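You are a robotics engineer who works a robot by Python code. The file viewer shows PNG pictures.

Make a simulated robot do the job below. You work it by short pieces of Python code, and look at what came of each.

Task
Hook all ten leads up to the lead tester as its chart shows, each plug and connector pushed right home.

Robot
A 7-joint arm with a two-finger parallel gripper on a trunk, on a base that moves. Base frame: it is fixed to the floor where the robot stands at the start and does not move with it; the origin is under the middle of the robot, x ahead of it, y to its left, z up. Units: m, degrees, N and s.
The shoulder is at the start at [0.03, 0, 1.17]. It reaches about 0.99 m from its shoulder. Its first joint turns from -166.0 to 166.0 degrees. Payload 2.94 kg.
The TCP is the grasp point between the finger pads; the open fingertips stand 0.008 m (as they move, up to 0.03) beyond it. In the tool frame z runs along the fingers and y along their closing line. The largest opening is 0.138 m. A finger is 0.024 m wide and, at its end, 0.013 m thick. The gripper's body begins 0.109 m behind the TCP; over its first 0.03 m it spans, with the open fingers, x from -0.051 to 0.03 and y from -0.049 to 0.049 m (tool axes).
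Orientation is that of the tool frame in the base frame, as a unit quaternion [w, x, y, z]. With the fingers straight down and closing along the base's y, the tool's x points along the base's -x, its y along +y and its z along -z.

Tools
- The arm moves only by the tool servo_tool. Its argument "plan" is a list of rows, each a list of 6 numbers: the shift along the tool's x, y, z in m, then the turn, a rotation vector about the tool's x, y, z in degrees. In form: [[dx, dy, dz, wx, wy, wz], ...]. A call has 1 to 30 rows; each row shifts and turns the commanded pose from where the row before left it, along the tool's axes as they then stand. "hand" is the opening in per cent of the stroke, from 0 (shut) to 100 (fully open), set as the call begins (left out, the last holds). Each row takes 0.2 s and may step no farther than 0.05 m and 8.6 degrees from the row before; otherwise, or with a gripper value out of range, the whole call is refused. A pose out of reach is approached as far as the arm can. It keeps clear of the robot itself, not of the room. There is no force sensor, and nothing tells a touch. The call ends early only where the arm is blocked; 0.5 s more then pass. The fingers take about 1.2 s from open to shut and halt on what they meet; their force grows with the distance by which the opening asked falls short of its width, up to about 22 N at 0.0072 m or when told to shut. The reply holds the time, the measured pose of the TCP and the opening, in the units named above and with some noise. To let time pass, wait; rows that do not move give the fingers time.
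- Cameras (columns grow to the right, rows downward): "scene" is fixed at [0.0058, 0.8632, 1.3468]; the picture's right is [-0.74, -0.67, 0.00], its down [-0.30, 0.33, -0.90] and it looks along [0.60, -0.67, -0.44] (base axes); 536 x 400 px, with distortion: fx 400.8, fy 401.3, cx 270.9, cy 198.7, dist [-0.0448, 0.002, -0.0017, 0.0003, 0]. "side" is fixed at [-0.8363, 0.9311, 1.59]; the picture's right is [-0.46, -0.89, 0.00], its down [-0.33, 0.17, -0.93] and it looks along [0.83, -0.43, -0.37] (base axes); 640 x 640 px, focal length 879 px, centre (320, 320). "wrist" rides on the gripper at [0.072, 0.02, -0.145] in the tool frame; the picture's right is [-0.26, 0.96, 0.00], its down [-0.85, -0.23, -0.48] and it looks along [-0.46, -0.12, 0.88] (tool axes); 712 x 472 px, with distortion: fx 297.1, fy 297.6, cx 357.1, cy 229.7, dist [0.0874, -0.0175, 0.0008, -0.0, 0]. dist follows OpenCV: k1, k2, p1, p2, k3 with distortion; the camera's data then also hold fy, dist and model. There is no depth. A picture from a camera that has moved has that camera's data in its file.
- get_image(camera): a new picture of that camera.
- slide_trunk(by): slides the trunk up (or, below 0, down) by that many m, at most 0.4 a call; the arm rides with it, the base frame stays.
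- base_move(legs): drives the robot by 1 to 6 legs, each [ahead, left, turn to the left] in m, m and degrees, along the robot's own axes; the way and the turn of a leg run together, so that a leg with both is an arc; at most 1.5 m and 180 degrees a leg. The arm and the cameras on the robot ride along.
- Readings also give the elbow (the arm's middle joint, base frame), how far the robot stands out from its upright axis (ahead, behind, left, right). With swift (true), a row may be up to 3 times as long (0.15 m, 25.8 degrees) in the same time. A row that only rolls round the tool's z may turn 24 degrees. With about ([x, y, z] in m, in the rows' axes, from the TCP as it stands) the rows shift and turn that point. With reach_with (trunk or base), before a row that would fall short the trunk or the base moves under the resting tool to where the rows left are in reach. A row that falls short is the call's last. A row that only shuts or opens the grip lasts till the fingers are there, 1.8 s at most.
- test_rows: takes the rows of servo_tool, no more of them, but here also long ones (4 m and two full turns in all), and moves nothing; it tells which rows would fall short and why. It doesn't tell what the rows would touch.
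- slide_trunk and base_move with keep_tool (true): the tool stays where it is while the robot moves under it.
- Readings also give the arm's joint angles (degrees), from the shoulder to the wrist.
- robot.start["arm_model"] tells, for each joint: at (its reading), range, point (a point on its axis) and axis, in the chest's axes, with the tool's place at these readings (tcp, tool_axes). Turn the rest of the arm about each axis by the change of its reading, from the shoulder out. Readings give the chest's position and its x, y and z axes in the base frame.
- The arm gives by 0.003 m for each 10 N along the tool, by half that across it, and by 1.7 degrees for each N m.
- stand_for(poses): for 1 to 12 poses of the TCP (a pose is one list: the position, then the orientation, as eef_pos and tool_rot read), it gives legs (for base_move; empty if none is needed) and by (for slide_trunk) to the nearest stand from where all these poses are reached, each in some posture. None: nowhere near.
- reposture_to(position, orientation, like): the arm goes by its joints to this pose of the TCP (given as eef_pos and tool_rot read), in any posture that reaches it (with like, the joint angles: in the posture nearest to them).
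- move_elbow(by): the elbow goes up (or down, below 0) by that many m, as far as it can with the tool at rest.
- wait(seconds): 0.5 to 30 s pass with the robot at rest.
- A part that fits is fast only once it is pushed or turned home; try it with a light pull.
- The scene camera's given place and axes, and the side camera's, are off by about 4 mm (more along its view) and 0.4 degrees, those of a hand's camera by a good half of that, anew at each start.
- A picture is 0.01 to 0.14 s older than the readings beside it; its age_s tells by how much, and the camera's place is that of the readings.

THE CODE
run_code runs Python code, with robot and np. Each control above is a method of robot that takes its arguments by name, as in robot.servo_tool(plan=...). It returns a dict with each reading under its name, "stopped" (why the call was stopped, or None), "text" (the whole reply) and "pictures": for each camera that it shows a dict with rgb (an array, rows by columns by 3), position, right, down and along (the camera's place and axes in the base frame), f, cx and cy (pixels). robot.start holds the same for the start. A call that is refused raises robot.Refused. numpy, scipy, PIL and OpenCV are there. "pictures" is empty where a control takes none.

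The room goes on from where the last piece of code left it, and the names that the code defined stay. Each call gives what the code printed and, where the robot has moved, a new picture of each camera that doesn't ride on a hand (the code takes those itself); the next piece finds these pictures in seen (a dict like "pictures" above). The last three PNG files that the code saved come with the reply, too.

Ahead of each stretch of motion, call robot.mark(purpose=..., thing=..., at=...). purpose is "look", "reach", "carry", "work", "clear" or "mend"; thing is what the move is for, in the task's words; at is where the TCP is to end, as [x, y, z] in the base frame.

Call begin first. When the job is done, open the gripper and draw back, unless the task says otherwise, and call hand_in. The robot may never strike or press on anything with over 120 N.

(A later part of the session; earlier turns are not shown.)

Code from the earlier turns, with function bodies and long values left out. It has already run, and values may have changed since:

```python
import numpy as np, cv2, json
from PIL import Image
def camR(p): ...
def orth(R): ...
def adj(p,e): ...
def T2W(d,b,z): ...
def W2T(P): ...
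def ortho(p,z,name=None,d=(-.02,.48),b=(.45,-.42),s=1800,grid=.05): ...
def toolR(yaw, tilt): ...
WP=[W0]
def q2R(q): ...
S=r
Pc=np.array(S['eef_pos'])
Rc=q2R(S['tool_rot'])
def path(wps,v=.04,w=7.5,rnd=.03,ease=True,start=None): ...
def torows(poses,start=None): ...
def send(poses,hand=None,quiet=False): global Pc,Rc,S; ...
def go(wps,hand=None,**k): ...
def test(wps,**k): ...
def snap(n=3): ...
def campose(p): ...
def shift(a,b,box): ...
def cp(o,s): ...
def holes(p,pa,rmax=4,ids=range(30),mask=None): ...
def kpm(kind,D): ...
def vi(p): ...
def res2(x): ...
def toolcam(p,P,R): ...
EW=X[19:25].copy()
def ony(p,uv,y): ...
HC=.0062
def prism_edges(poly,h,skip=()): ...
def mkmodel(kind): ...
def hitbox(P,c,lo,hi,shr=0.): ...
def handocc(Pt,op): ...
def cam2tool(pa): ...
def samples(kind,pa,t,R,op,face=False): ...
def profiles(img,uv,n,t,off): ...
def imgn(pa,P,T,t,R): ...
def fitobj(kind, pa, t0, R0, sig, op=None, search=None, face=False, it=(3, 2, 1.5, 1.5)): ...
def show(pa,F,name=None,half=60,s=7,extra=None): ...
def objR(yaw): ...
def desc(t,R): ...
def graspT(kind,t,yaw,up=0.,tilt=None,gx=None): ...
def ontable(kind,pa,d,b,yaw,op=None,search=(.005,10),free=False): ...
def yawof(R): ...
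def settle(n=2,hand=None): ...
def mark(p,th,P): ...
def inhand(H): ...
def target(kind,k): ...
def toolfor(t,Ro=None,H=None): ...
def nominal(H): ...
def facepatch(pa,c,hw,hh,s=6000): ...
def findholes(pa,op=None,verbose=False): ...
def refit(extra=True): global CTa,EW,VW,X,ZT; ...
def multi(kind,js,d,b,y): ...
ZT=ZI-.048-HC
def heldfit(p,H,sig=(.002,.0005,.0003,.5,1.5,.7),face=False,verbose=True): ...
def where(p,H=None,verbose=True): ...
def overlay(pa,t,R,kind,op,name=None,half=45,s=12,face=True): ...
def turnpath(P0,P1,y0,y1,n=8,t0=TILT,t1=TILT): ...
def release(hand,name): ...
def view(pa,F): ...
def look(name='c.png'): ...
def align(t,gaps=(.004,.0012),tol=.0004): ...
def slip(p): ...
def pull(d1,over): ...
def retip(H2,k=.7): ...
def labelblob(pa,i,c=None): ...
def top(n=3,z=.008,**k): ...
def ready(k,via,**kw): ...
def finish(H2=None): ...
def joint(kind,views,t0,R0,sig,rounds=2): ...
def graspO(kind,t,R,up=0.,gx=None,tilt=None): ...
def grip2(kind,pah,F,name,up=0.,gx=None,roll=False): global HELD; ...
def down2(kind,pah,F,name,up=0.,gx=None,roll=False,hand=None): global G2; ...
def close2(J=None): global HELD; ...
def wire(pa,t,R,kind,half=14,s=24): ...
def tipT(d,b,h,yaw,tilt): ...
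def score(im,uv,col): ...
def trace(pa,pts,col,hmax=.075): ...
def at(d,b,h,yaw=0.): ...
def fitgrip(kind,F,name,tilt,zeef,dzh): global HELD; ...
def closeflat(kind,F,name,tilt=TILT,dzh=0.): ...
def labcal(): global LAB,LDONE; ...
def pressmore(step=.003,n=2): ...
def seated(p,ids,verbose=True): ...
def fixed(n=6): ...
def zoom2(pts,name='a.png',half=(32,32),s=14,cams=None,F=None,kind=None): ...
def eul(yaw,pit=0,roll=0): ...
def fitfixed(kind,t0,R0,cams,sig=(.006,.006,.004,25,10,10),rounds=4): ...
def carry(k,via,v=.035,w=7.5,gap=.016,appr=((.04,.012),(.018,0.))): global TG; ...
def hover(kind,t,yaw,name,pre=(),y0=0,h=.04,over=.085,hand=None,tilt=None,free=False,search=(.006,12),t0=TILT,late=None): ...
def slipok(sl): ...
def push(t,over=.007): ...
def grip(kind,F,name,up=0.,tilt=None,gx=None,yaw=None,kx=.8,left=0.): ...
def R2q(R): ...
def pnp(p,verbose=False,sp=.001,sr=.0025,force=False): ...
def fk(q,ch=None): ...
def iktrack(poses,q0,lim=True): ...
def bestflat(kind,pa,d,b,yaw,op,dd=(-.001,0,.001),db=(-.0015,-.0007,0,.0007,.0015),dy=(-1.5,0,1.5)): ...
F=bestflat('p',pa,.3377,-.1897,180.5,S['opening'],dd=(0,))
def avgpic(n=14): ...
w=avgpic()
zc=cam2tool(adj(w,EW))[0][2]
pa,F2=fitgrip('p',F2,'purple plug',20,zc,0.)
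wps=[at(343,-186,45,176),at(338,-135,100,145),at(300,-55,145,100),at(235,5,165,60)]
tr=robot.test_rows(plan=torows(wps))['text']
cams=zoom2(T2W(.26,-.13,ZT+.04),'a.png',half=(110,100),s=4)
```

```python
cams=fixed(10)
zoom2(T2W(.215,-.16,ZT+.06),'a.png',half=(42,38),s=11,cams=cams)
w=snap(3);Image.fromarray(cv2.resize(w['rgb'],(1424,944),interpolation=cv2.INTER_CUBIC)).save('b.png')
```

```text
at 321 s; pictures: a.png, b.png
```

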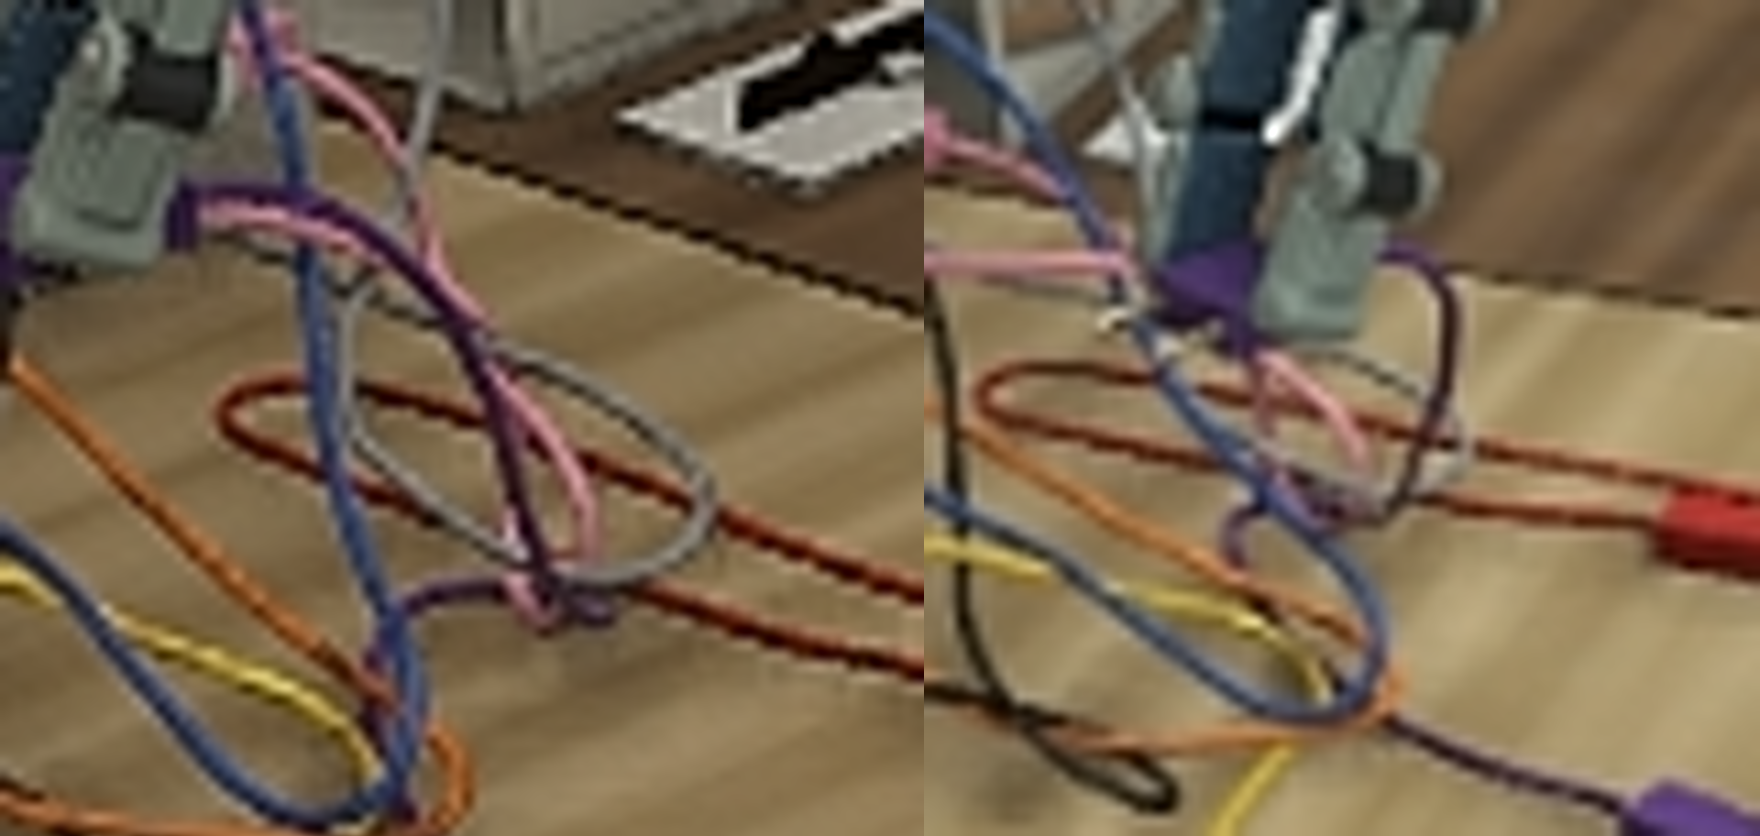

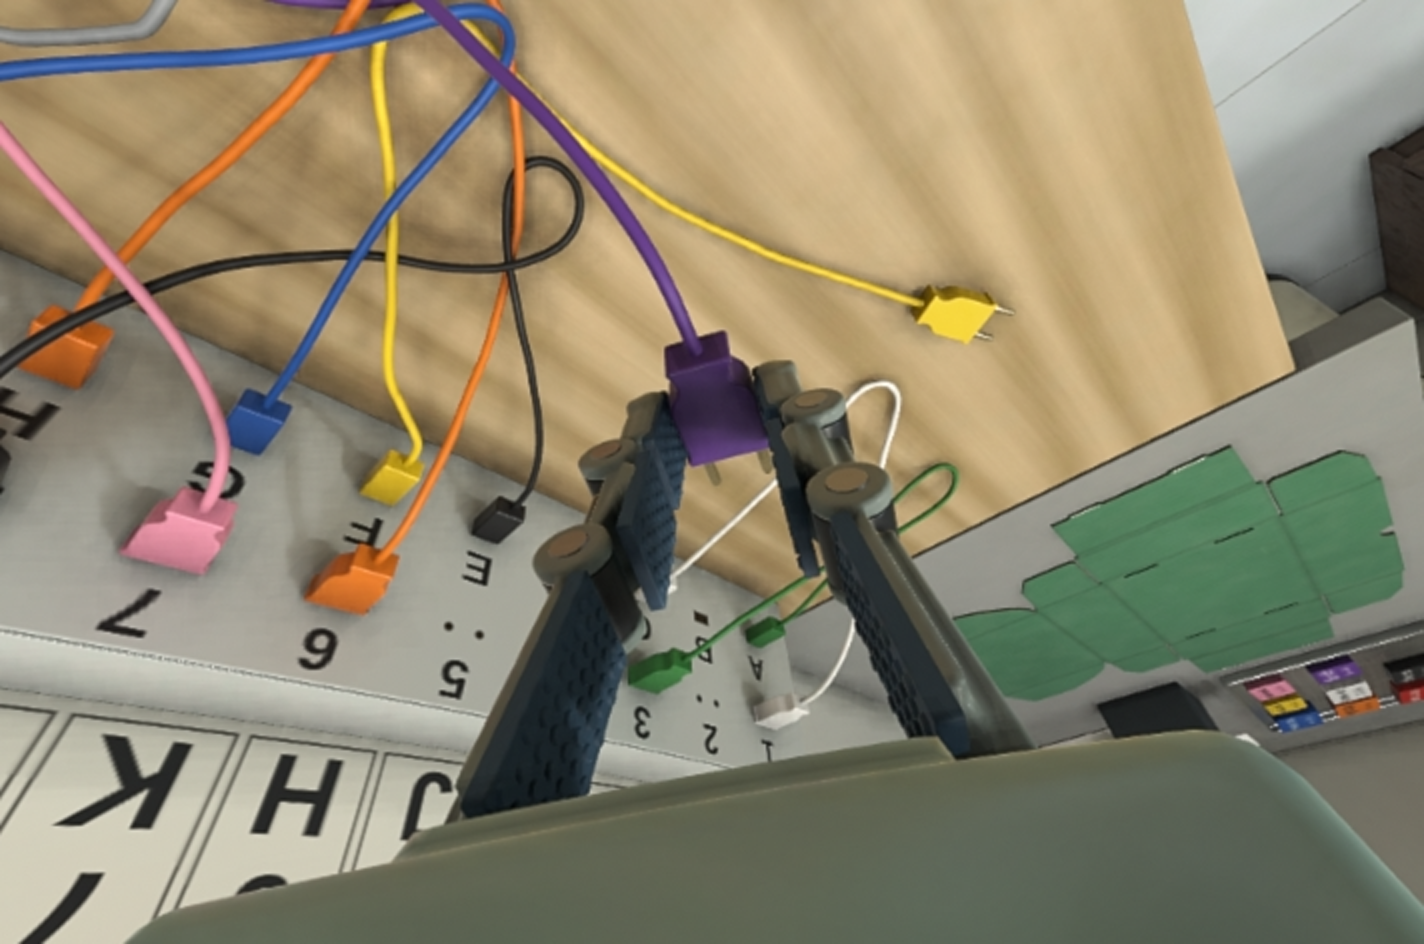

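```python
wps=[at(300,15,105,72),at(375,55,50,88),at(405,105,38,95)]
tr=robot.test_rows(plan=torows(wps))['text'];assert 'every row' in tr,tr
mark('mend','purple lead',wps[-1][0])
go(wps,v=.025,rnd=.02)
cams=fixed(8);zoom2(T2W(.27,-.12,ZT+.04),'a.png',half=(75,68),s=6,cams=cams);ortho(cams[1],ZT+.008,'b.png',d=(-.02,.48),b=(.2,-.42));None
```

```text
t 323.6 at dbz [402.1  80.7 845.2] err dbz [ 2.7  2.5 -1.4] rot [-0.33 -0.03  0.3 ] open 0.028 q [47.7, 53.6, 52.0, 133.2, -59.4, 23.7, -45.9]
at 325 s; pictures: scene, side, a.png, b.png
```

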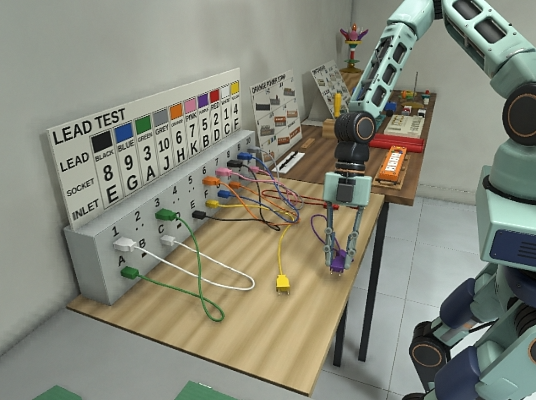

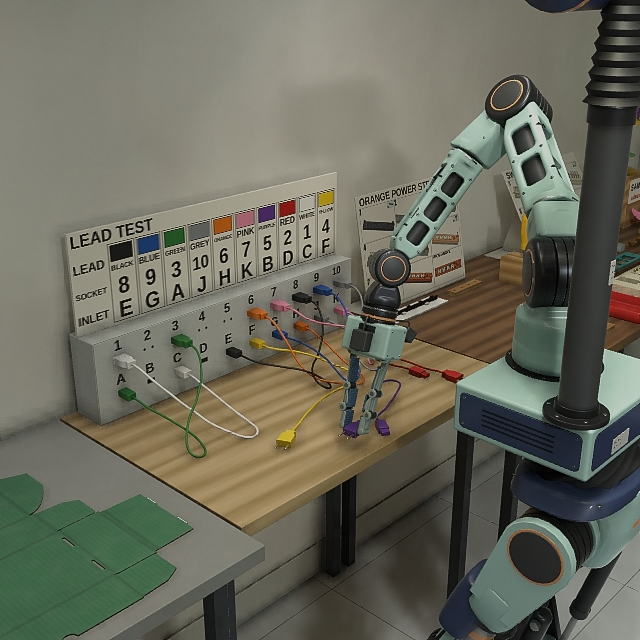

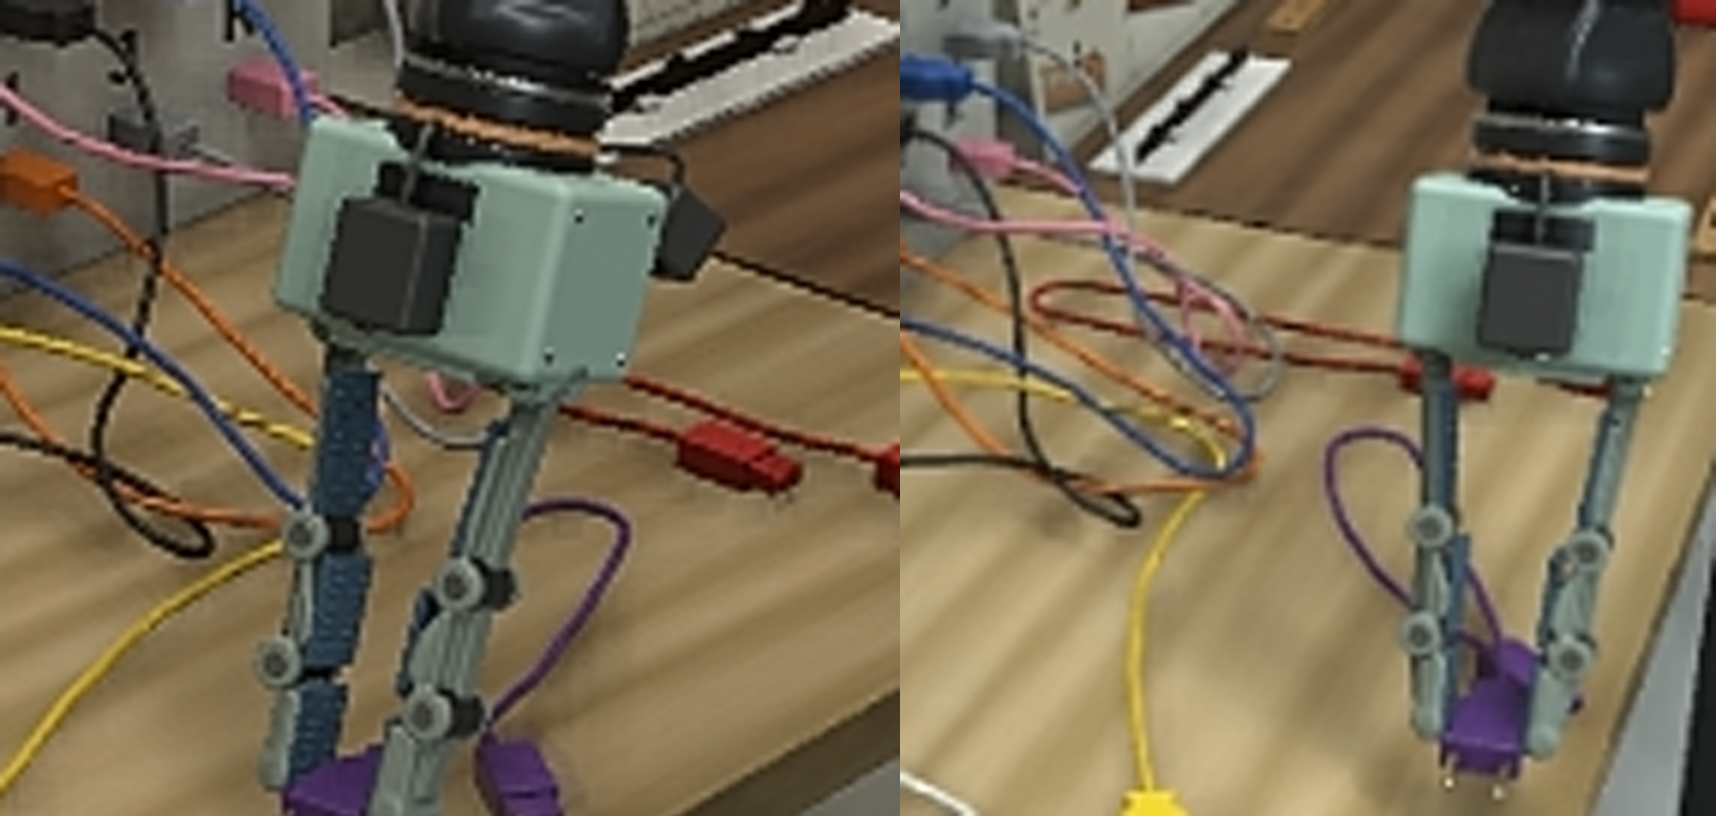

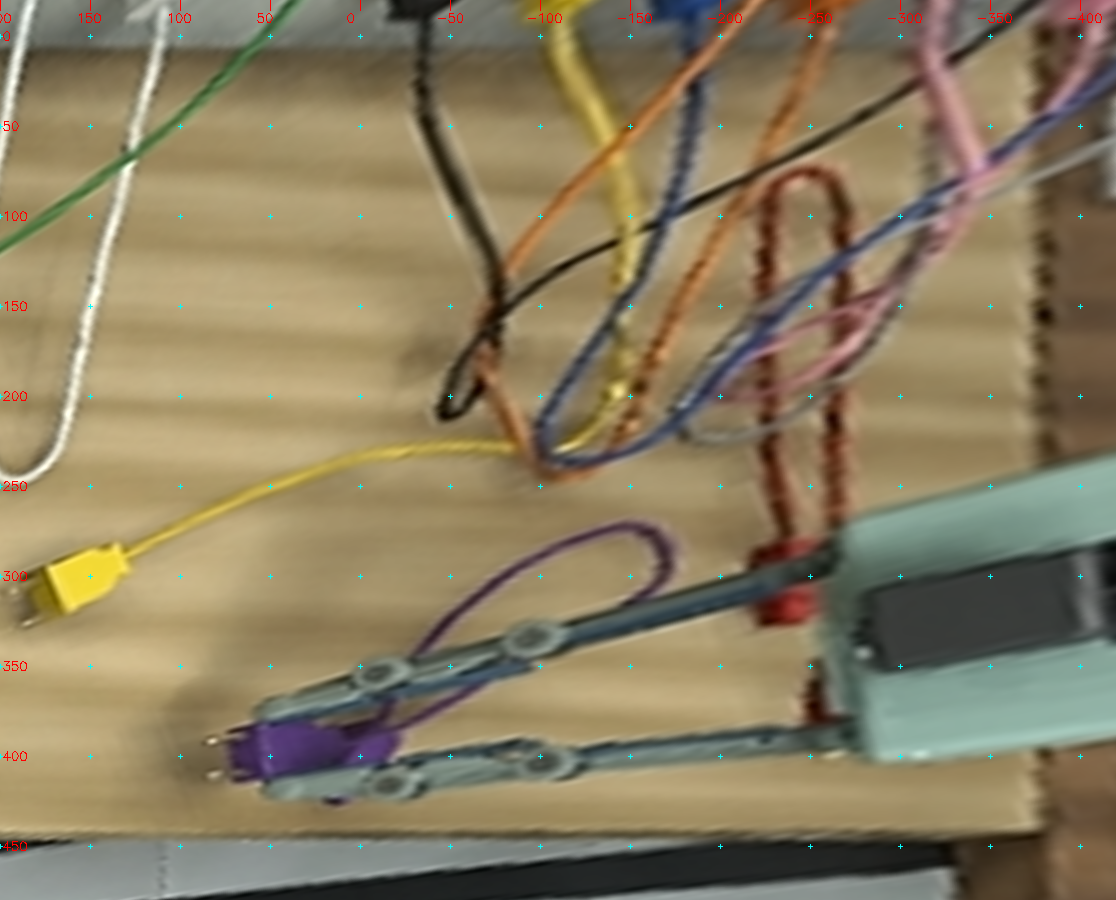

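```python
w=snap(2);Image.fromarray(cv2.resize(w['rgb'],(1068,708),interpolation=cv2.INTER_CUBIC)).save('b.png')
via=[at(350,80,85,80),at(260,50,140,55),at(160,38,160,25),at(100,34,152,5)]
pa,t,R,H2=ready(4,via,v=.03,appr=((.036,.014),(.016,0.)))
cams=fixed(8);zoom2(T2W(.3,-.03,ZT+.02),'a.png',half=(90,85),s=5,cams=cams);ortho(cams[1],ZT+.008,'b.png',d=(-.02,.48),b=(.2,-.42));None
```

```text
t 328.6 at dbz [ 53.4  33.2 931.5] err dbz [ 1.6 -0.5 -2.2] rot [-0.22  0.1   0.1 ] open 0.028 q [12.8, 52.0, 26.5, 80.2, -37.4, 35.6, 28.1] 
pnp h3 h13 h16 h17 h19 L1 L2 L3 L6 L12 L13 L14 L16 L17 | dropped [] [-1.2 -0.3  0.8  0.2 -1.1  0.7] res/sig 0.35
  held at d 30.0 b 33.0 h 121.9 yaw 0.3 pitch(down) 0.2 roll -0.1 | tool-cmd [ 1.  -1.1 -2.3]
  off target: out 30.0 left -1.0 up -2.4
pnp h3 h13 h16 h17 h19 L1 L2 L3 L6 L12 L13 L14 L16 L17 | dropped [] [-1.2 -0.3  0.8  0.2 -1.1  0.7] res/sig 0.35
d 30.7 b 33.2 h 121.9 yaw 0.5 pitch(down) 0.7 roll -0.3 0.16 75 | in hand: fwd 13.93 left 0.97 up 0.06 yaw 0.1 pitch(down) 0.5 roll -0.1
at 329 s; pictures: scene, side, c.png, a.png, b.png
```

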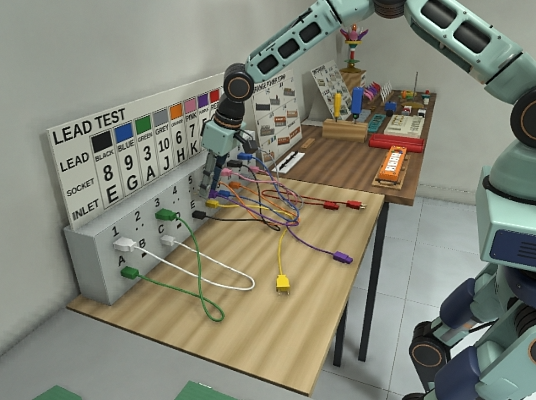

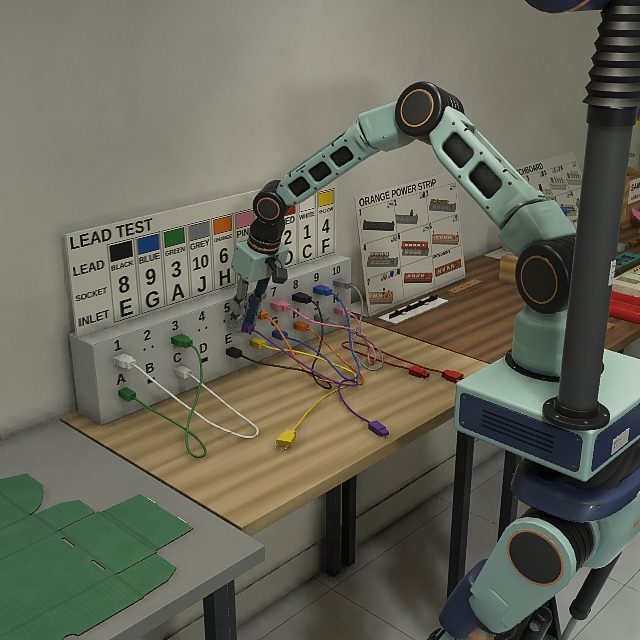

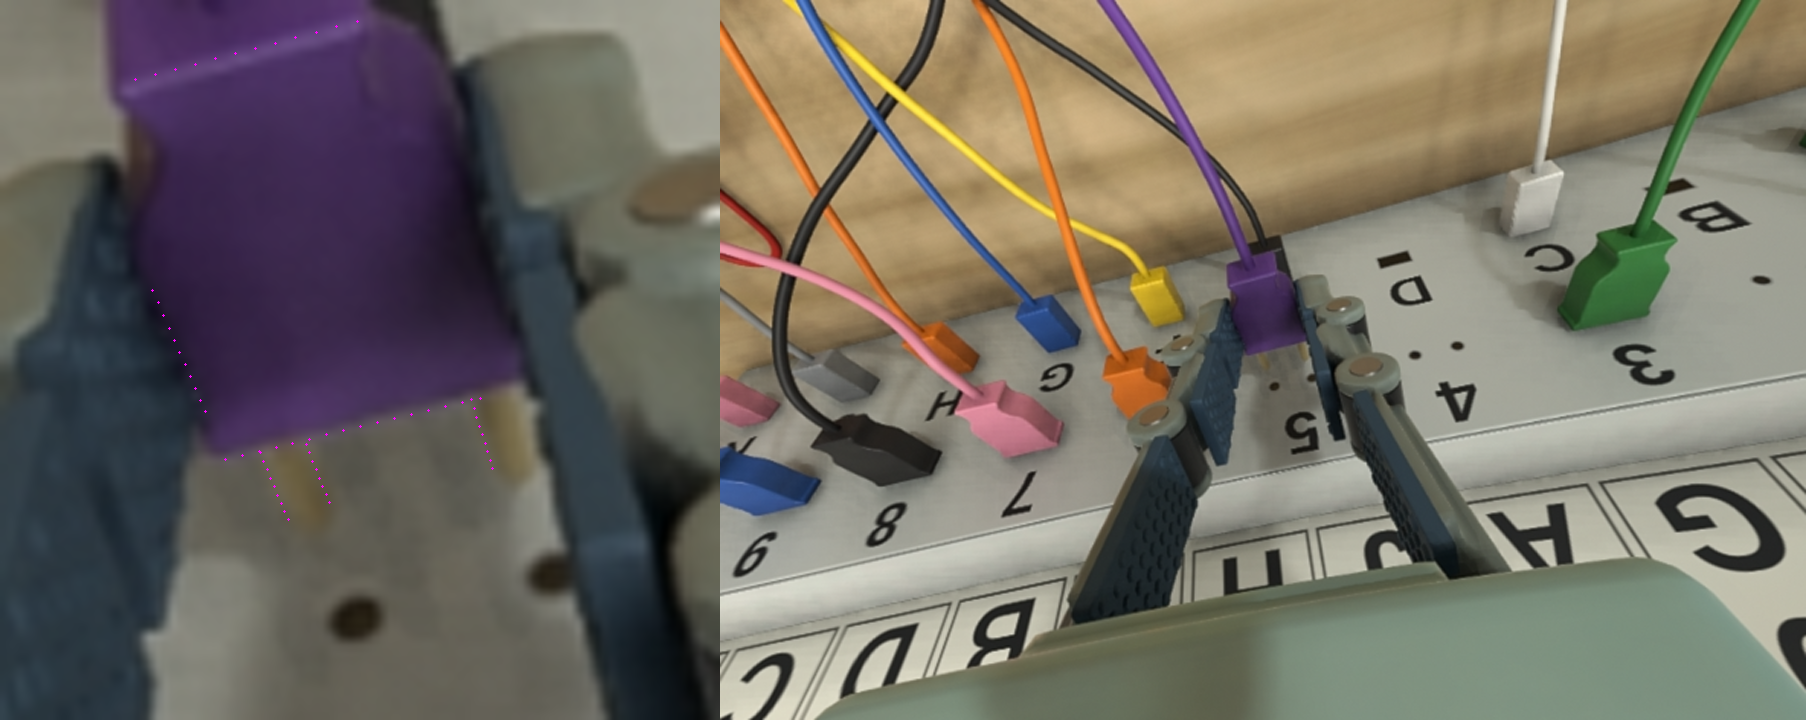

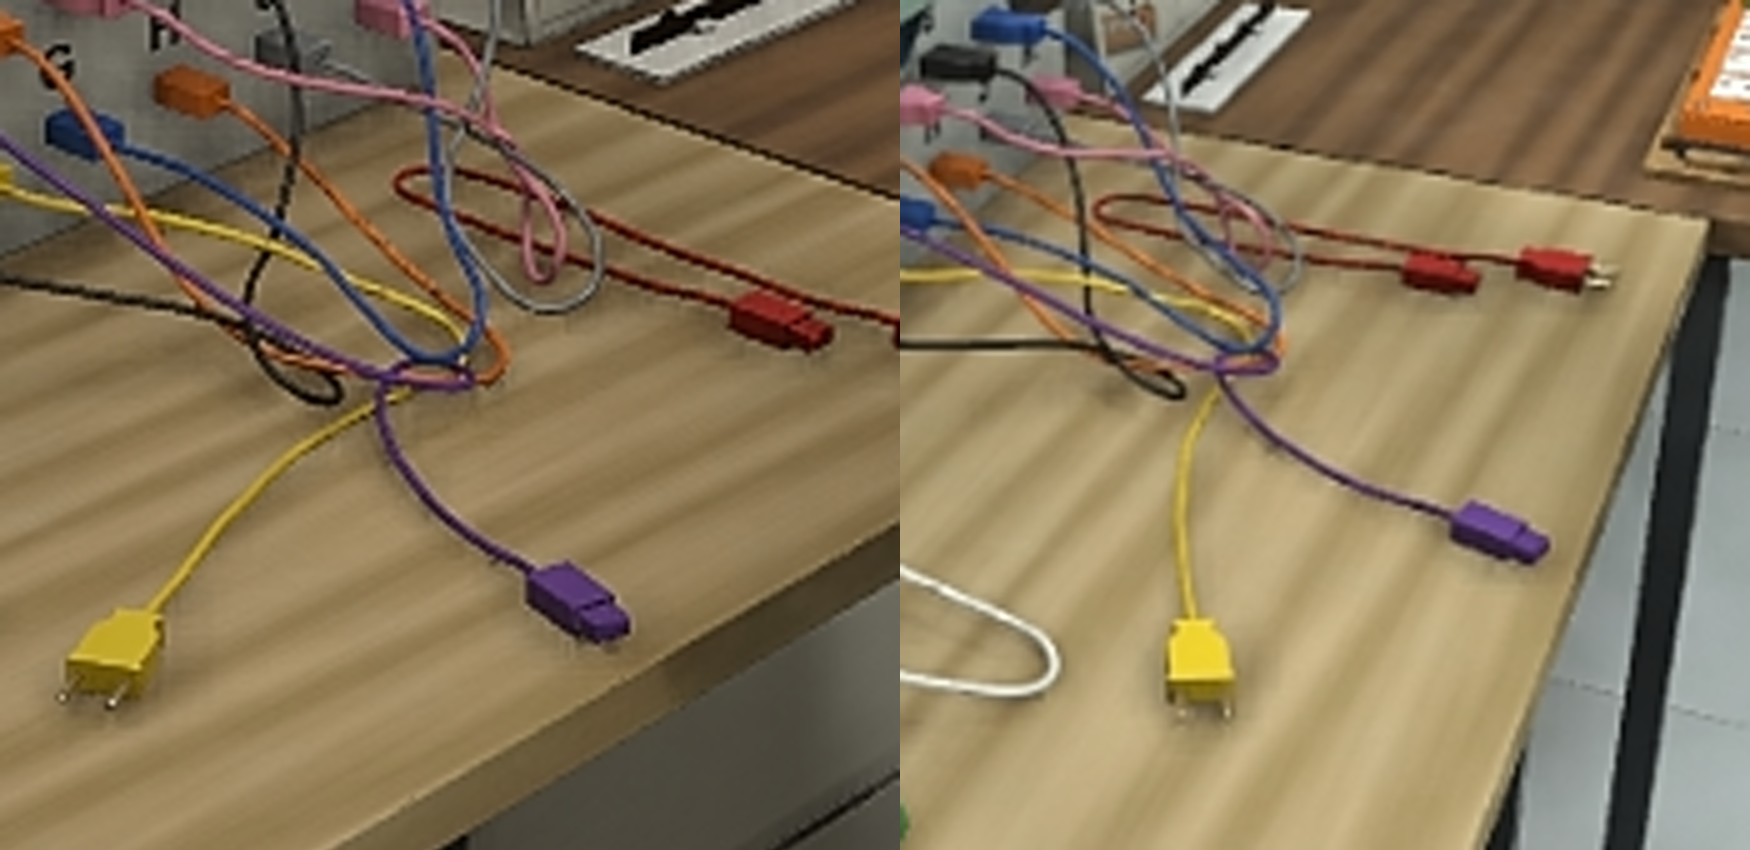

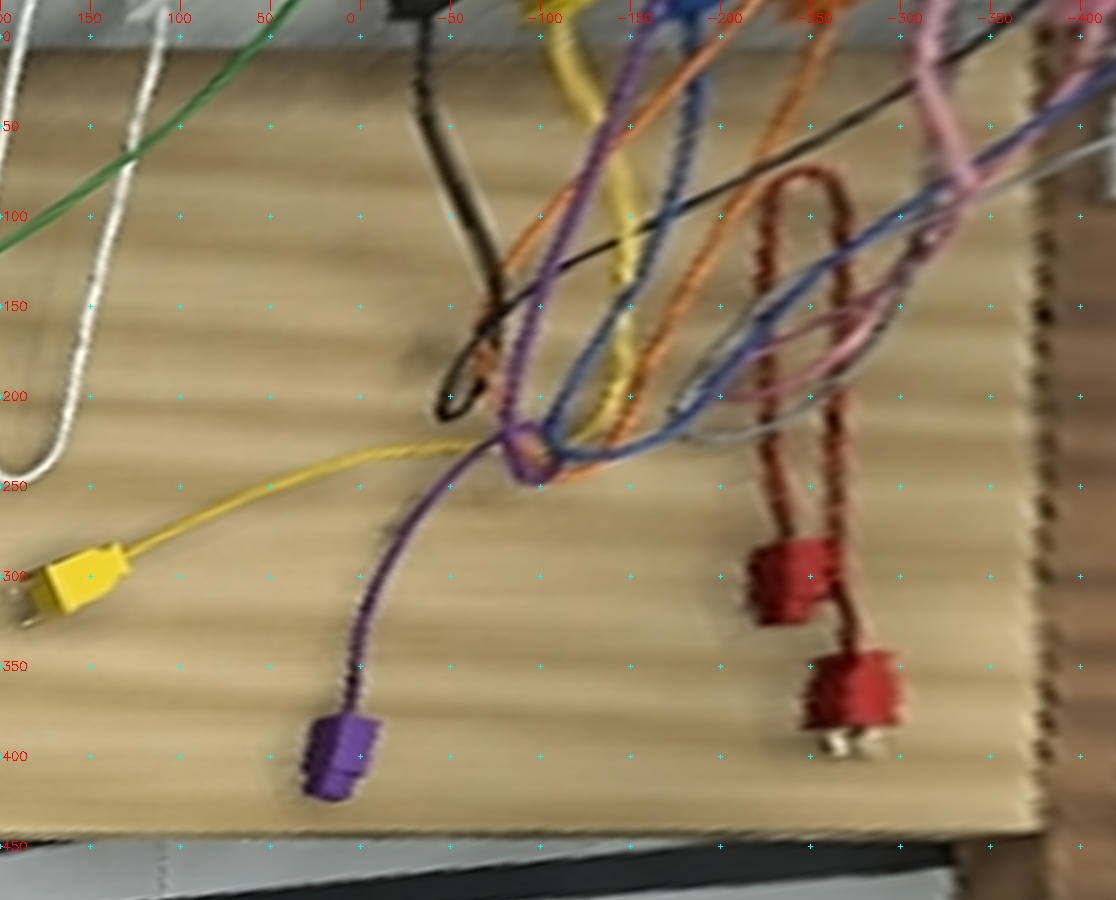

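```python
ok,t=finish(H2)
cams=fixed(6);Jc=fitfixed('c',T2W(.410,.012,ZT+HC),eul(167),cams,sig=(.008,.008,.001,6,4,8));print(desc(Jc['t'],Jc['R']))
zoom2(T2W(.35,-.01,ZT+.01),'a.png',half=(55,55),s=8,cams=cams,F=Jc,kind='c');None
```

```text
in hand: fwd 13.93 left 1.00 up 0.07 yaw 0.0 pitch(down) 0.0 roll 0.0
pnp h3 h13 h16 h17 L1 L3 L6 L12 L13 L14 L16 L17 | dropped [] [-0.4 -0.3  0.5  1.   0.7  0.1] res/sig 0.33
  held at d 21.9 b 34.8 h 124.9 yaw 0.3 pitch(down) 0.1 roll -0.1 | tool-cmd [ 0.9 -0.3 -1.7]
  off target: out 21.9 left 0.8 up 0.6
pnp h3 h16 h17 L3 L6 L12 L13 L14 L16 L17 | dropped [] [ 0.6 -0.3  0.1  1.1  0.3  0.5] res/sig 0.35
  held at d 20.7 b 34.3 h 123.9 yaw 0.3 pitch(down) 0.2 roll -0.1 | tool-cmd [ 1.6 -0.  -2.1]
  off target: out 20.7 left 0.3 up -0.4
pnp h3 h16 h17 L3 L6 L12 L13 L14 L16 L17 | dropped [] [-0.8  0.7  0.  -0.1 -1.2 -0.8] res/sig 0.31
  held at d 14.2 b 34.2 h 124.4 yaw 0.3 pitch(down) 0.2 roll -0.2 | tool-cmd [ 1.8  0.2 -1.9]
  off target: out 14.2 left 0.2 up 0.1
  slip px [-0.05 -0.01]
pnp h3 h16 h17 L3 L6 L12 L13 L14 L16 L17 | dropped [] [-1.5  0.1  0.4  1.8 -0.6  0.1] res/sig 0.39
  held at d -0.1 b 34.3 h 124.5 yaw 0.3 pitch(down) 1.0 roll -0.2 | tool-cmd [ 8.2  0.3 -1.5]
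  off target: out -0.1 left 0.3 up 0.2
  slip px [-0.05 -0.24] lag 6.9
pnp h3 h16 h17 L3 L6 L12 L13 L14 L16 | dropped [] [-1.  -0.9 -0.2 -1.8  0.4 -0.8] res/sig 0.31
  held at d -0.1 b 34.3 h 124.2 yaw 0.3 pitch(down) -0.1 roll -0.1 | tool-cmd [-0.6  0.2 -2.2]
  off target: out -0.1 left 0.3 up -0.0
  pull: moved -0.01 slip [ 0.1  -0.35]
HOLDS
d 411.3 b 25.9 h 9.9 yaw -176.4 pitch(down) 16.0 roll -1.0
at 334 s; pictures: scene, side, c.png, a.png
```

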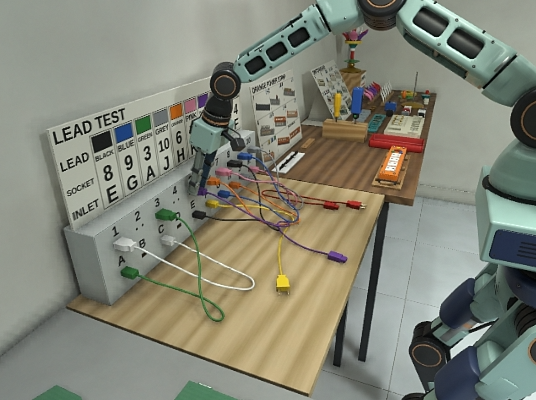

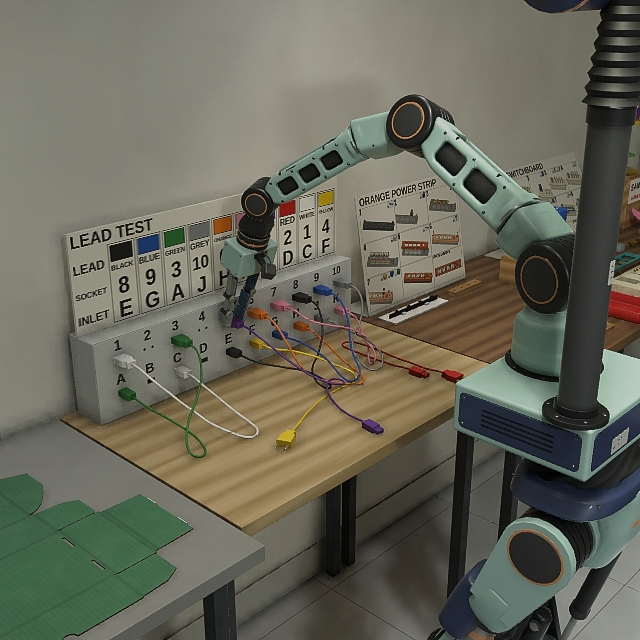

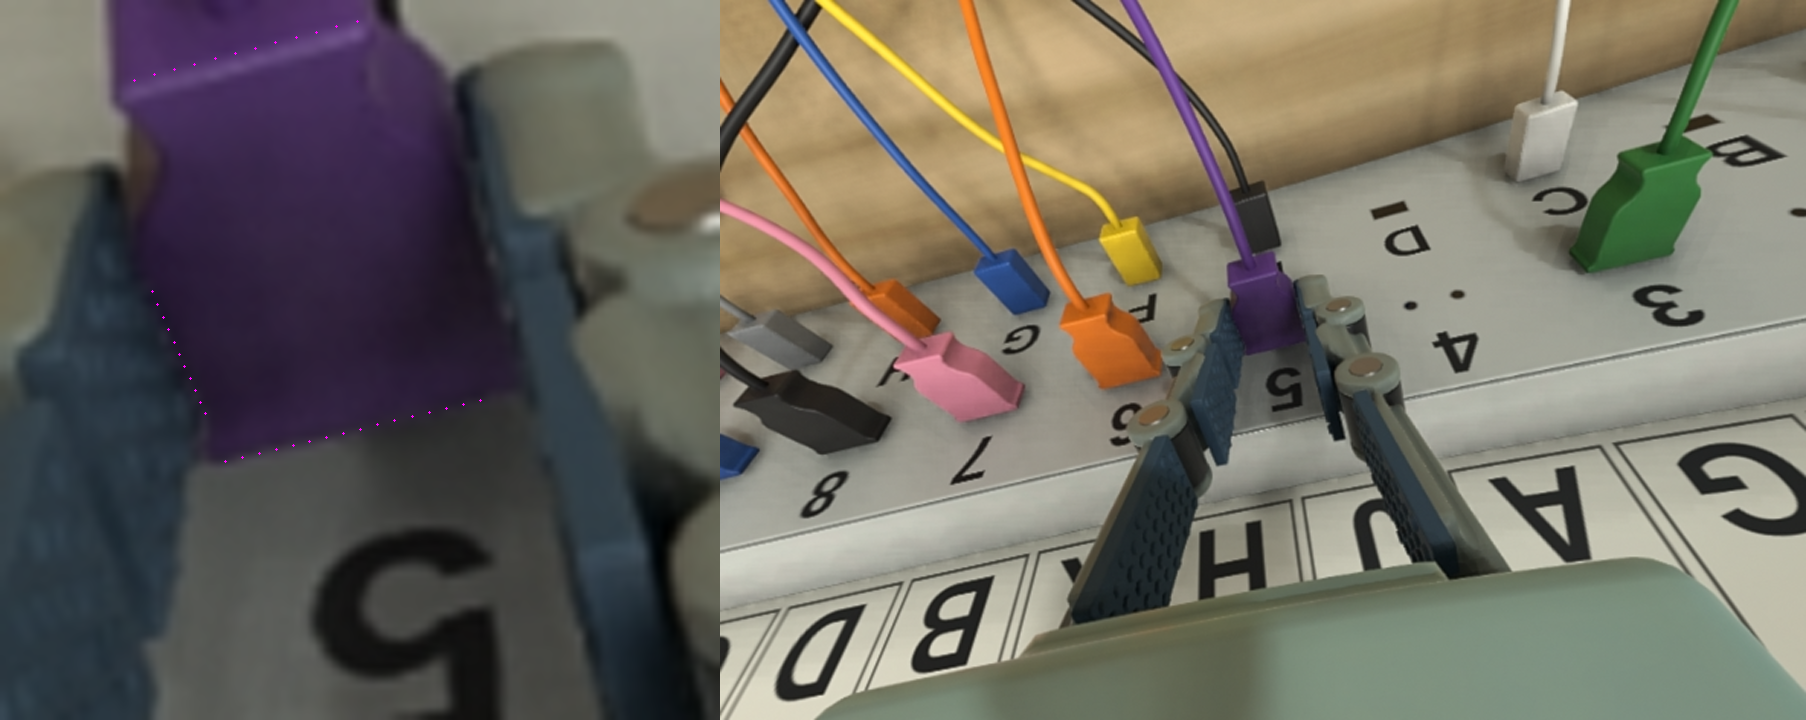

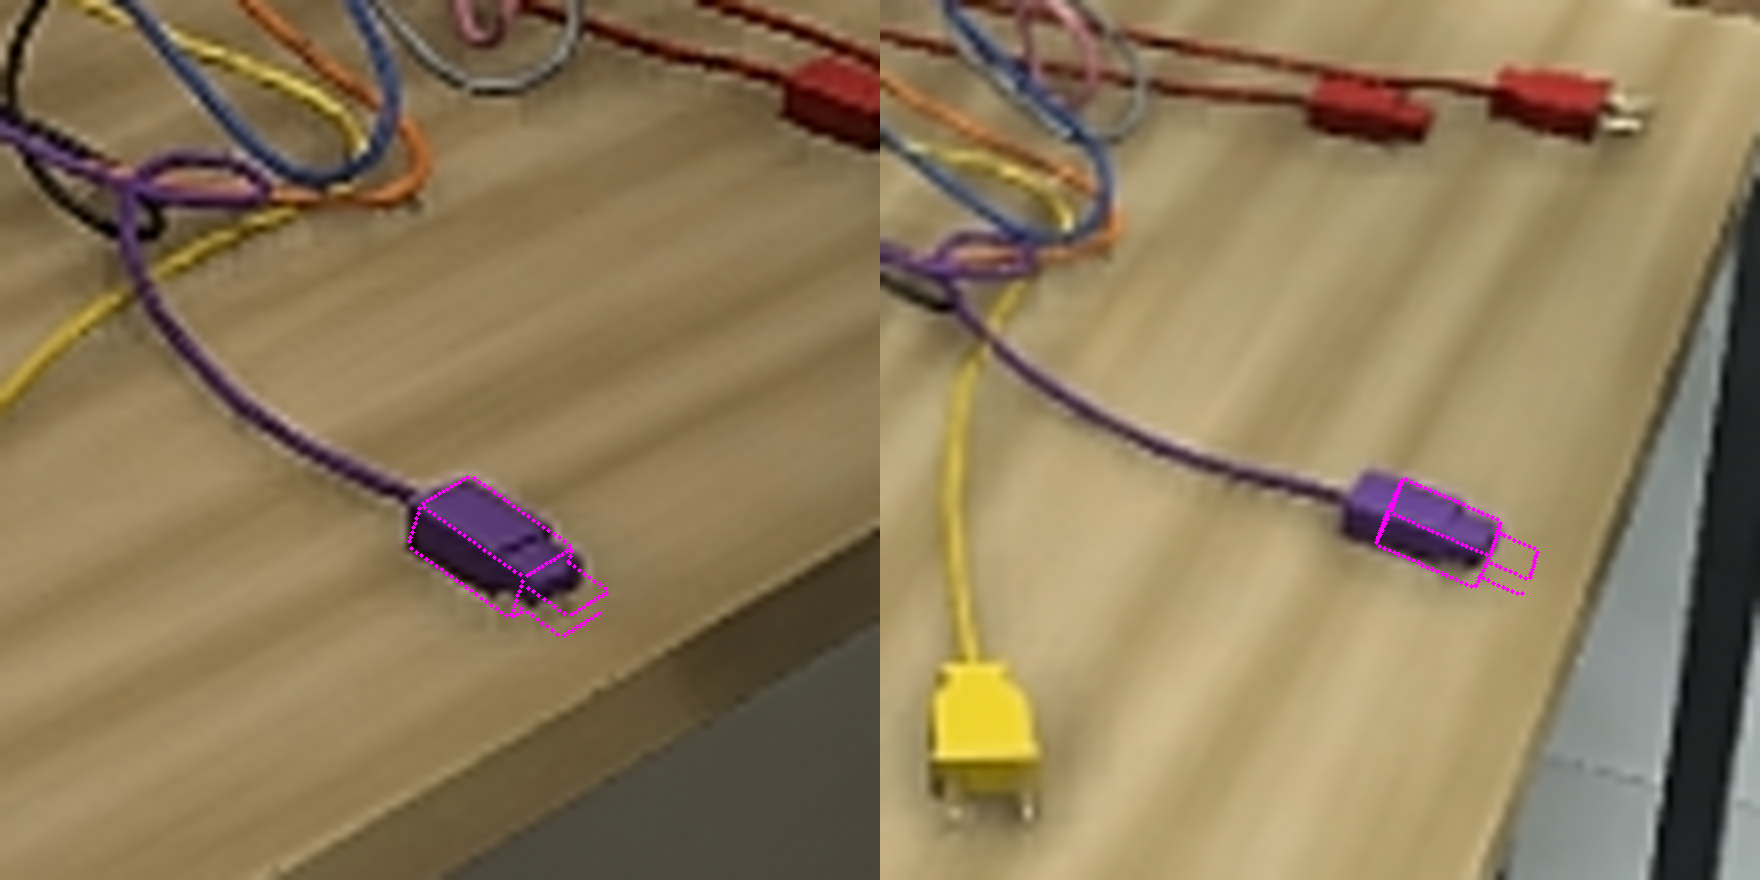

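```python
Jc=fitfixed('c',T2W(.398,.014,ZT+HC),eul(177),cams,sig=(.005,.005,.001,4,3,6));print(desc(Jc['t'],Jc['R']))
q=W2T(Jc['t']);assert abs(q[0]-.398)<.008 and abs(q[1]-.014)<.008
yc=yawof(Jc['R'])%360
pre=release(25,'purple plug')
pa,F=hover('c',T2W(q[0],q[1],ZT+HC),yc,'purple connector',pre,hand=21,over=.11,search=(.007,10))
```

```text
d 398.4 b 17.4 h 7.6 yaw 172.3 pitch(down) 0.3 roll 0.7
t 340.9 at dbz [372.3  13.9 852.4] err dbz [ 5.   1.3 -2.3] rot [-0.1   0.01  0.06] open 0.0291 q [47.6, 71.1, 65.1, 111.9, -60.7, 70.6, -123.1] 
purple connector d 397.3 b 18.3 h 6.1 yaw 171.8 pitch(down) 0.5 roll 0.1 0.35 146 holes 0
at 341 s; pictures: scene, side, a.png
```

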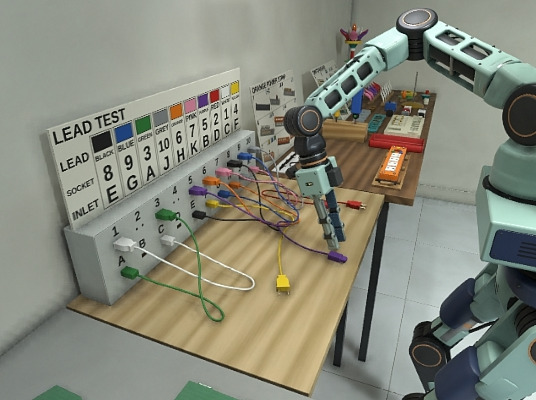

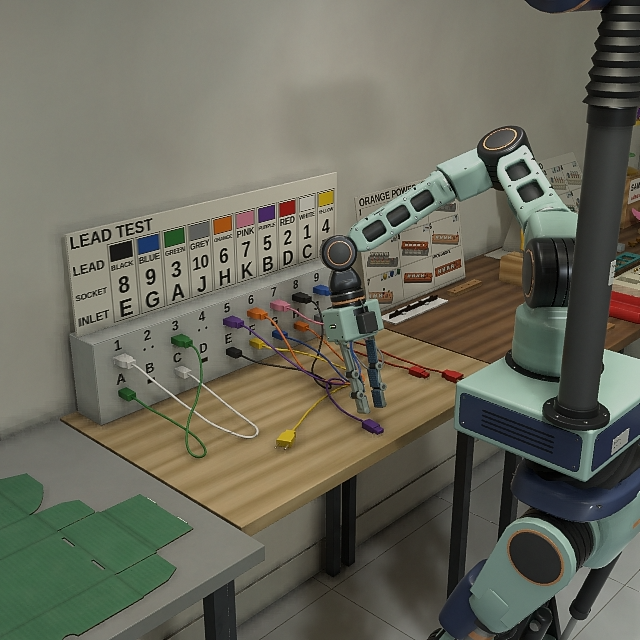

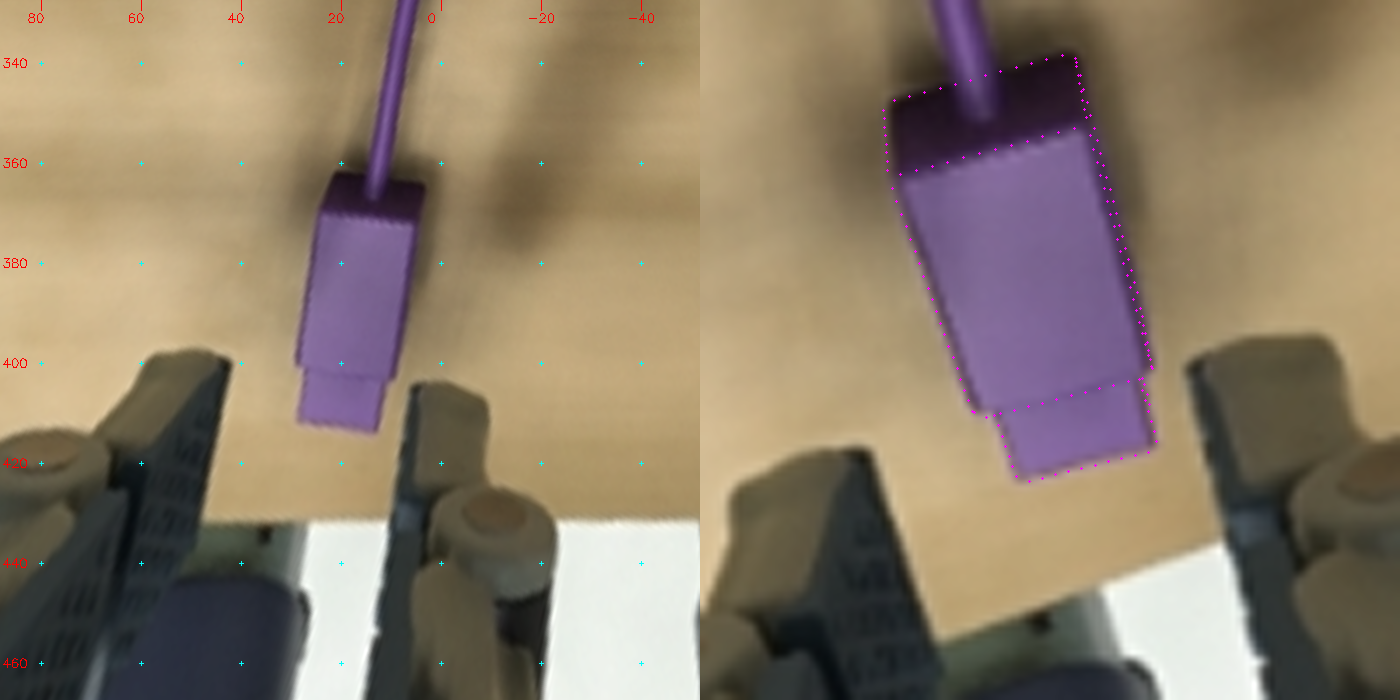

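```python
pa,F2=grip('c',F,'purple connector',kx=.6,up=.0005)
```

```text
hover err [ 3.7195  2.6438 -1.5541] 0
down: off [ 0.5 -1.8  0.3]
t 342.7 at dbz [369.1  12.9 814.2] err dbz [ 2.7 -0.4 -0.8] rot [-0.09 -0.01  0.06] open 0.0198 q [46.1, 74.9, 61.6, 109.7, -64.4, 68.3, -122.7] 
pnp  | dropped [] [0. 0. 0. 0. 0. 0.] res/sig -
z cam/eef/cmd [-1.7 -0.9  0. ] free-height fit [ 0.66 -0.14 -0.67 -0.11  0.03 -0.12]
gripped d 398.2 b 16.6 h 6.2 yaw 169.8 pitch(down) 0.2 roll -0.1 0.27 68 in hand: fwd 16.99 left 0.39 up 0.11 yaw -2.1 pitch(down) 0.1 roll -0.2
at 343 s; pictures: scene, side, b.png
```

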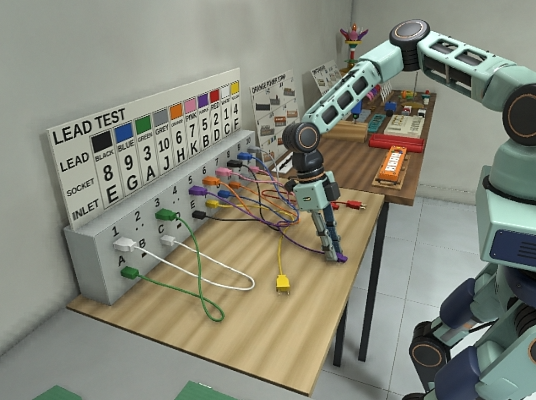

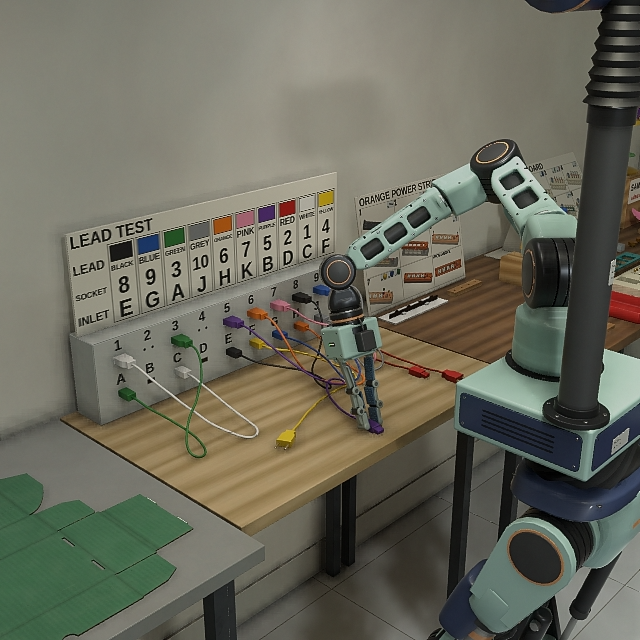

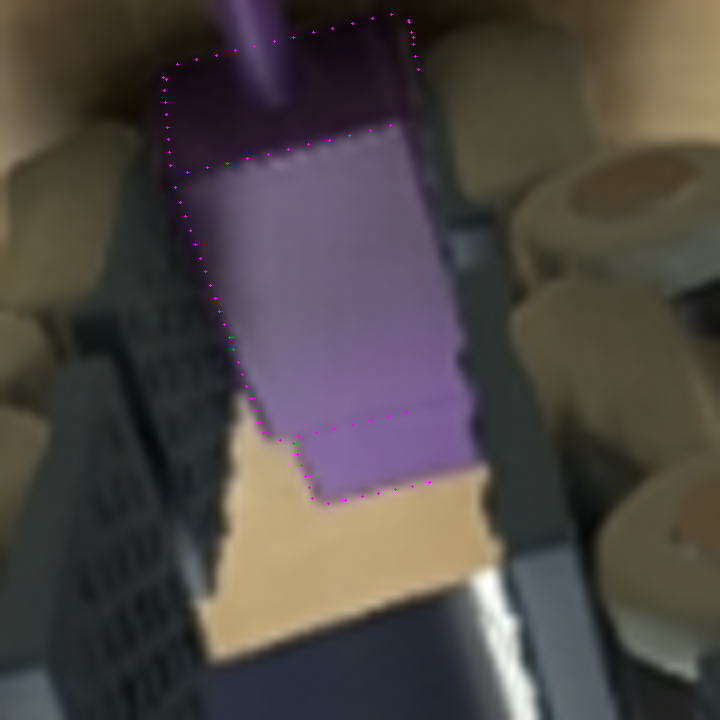

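```python
via=[at(394,20,42,168),at(365,62,110,138),at(295,130,160,95),at(205,195,180,50),at(115,232,178,14),at(58,238,150,0),at(45,238,110,0)]
pa,t,R,H2=ready(1,via,v=.03,appr=((.014,.02),(.007,.004)))
cams=zoom2(T2W(.18,.13,ZT+.05),'a.png',half=(110,110),s=4)
```

```text
t 349.0 at dbz [ 50.  237.6 861.4] err dbz [ 4.4  1.2 -3.4] rot [-0.11  0.01  0.23] open 0.0205 q [-11.8, 65.1, 20.6, 64.5, -41.2, 39.0, 47.1] 
pnp h3 h12 h13 h16 h17 L3 L4 | dropped [] [-1.1 -0.3  0.6  1.  -0.3  0.4] res/sig 0.23
  held at d 26.8 b 237.9 h 50.3 yaw 0.2 pitch(down) 0.1 roll -0.1 | tool-cmd [ 3.6 -0.2 -3.8]
  off target: out 26.8 left -0.1 up -3.9
pnp h3 h12 h13 h16 h17 L3 L4 | dropped [] [-1.1 -0.3  0.6  1.  -0.3  0.4] res/sig 0.23
d 27.2 b 237.9 h 50.4 yaw 0.4 pitch(down) 1.9 roll -0.2 0.28 80 | in hand: fwd 16.68 left 0.43 up 0.15 yaw 0.2 pitch(down) 1.8 roll -0.1
at 349 s; pictures: scene, side, c.png, a.png
```

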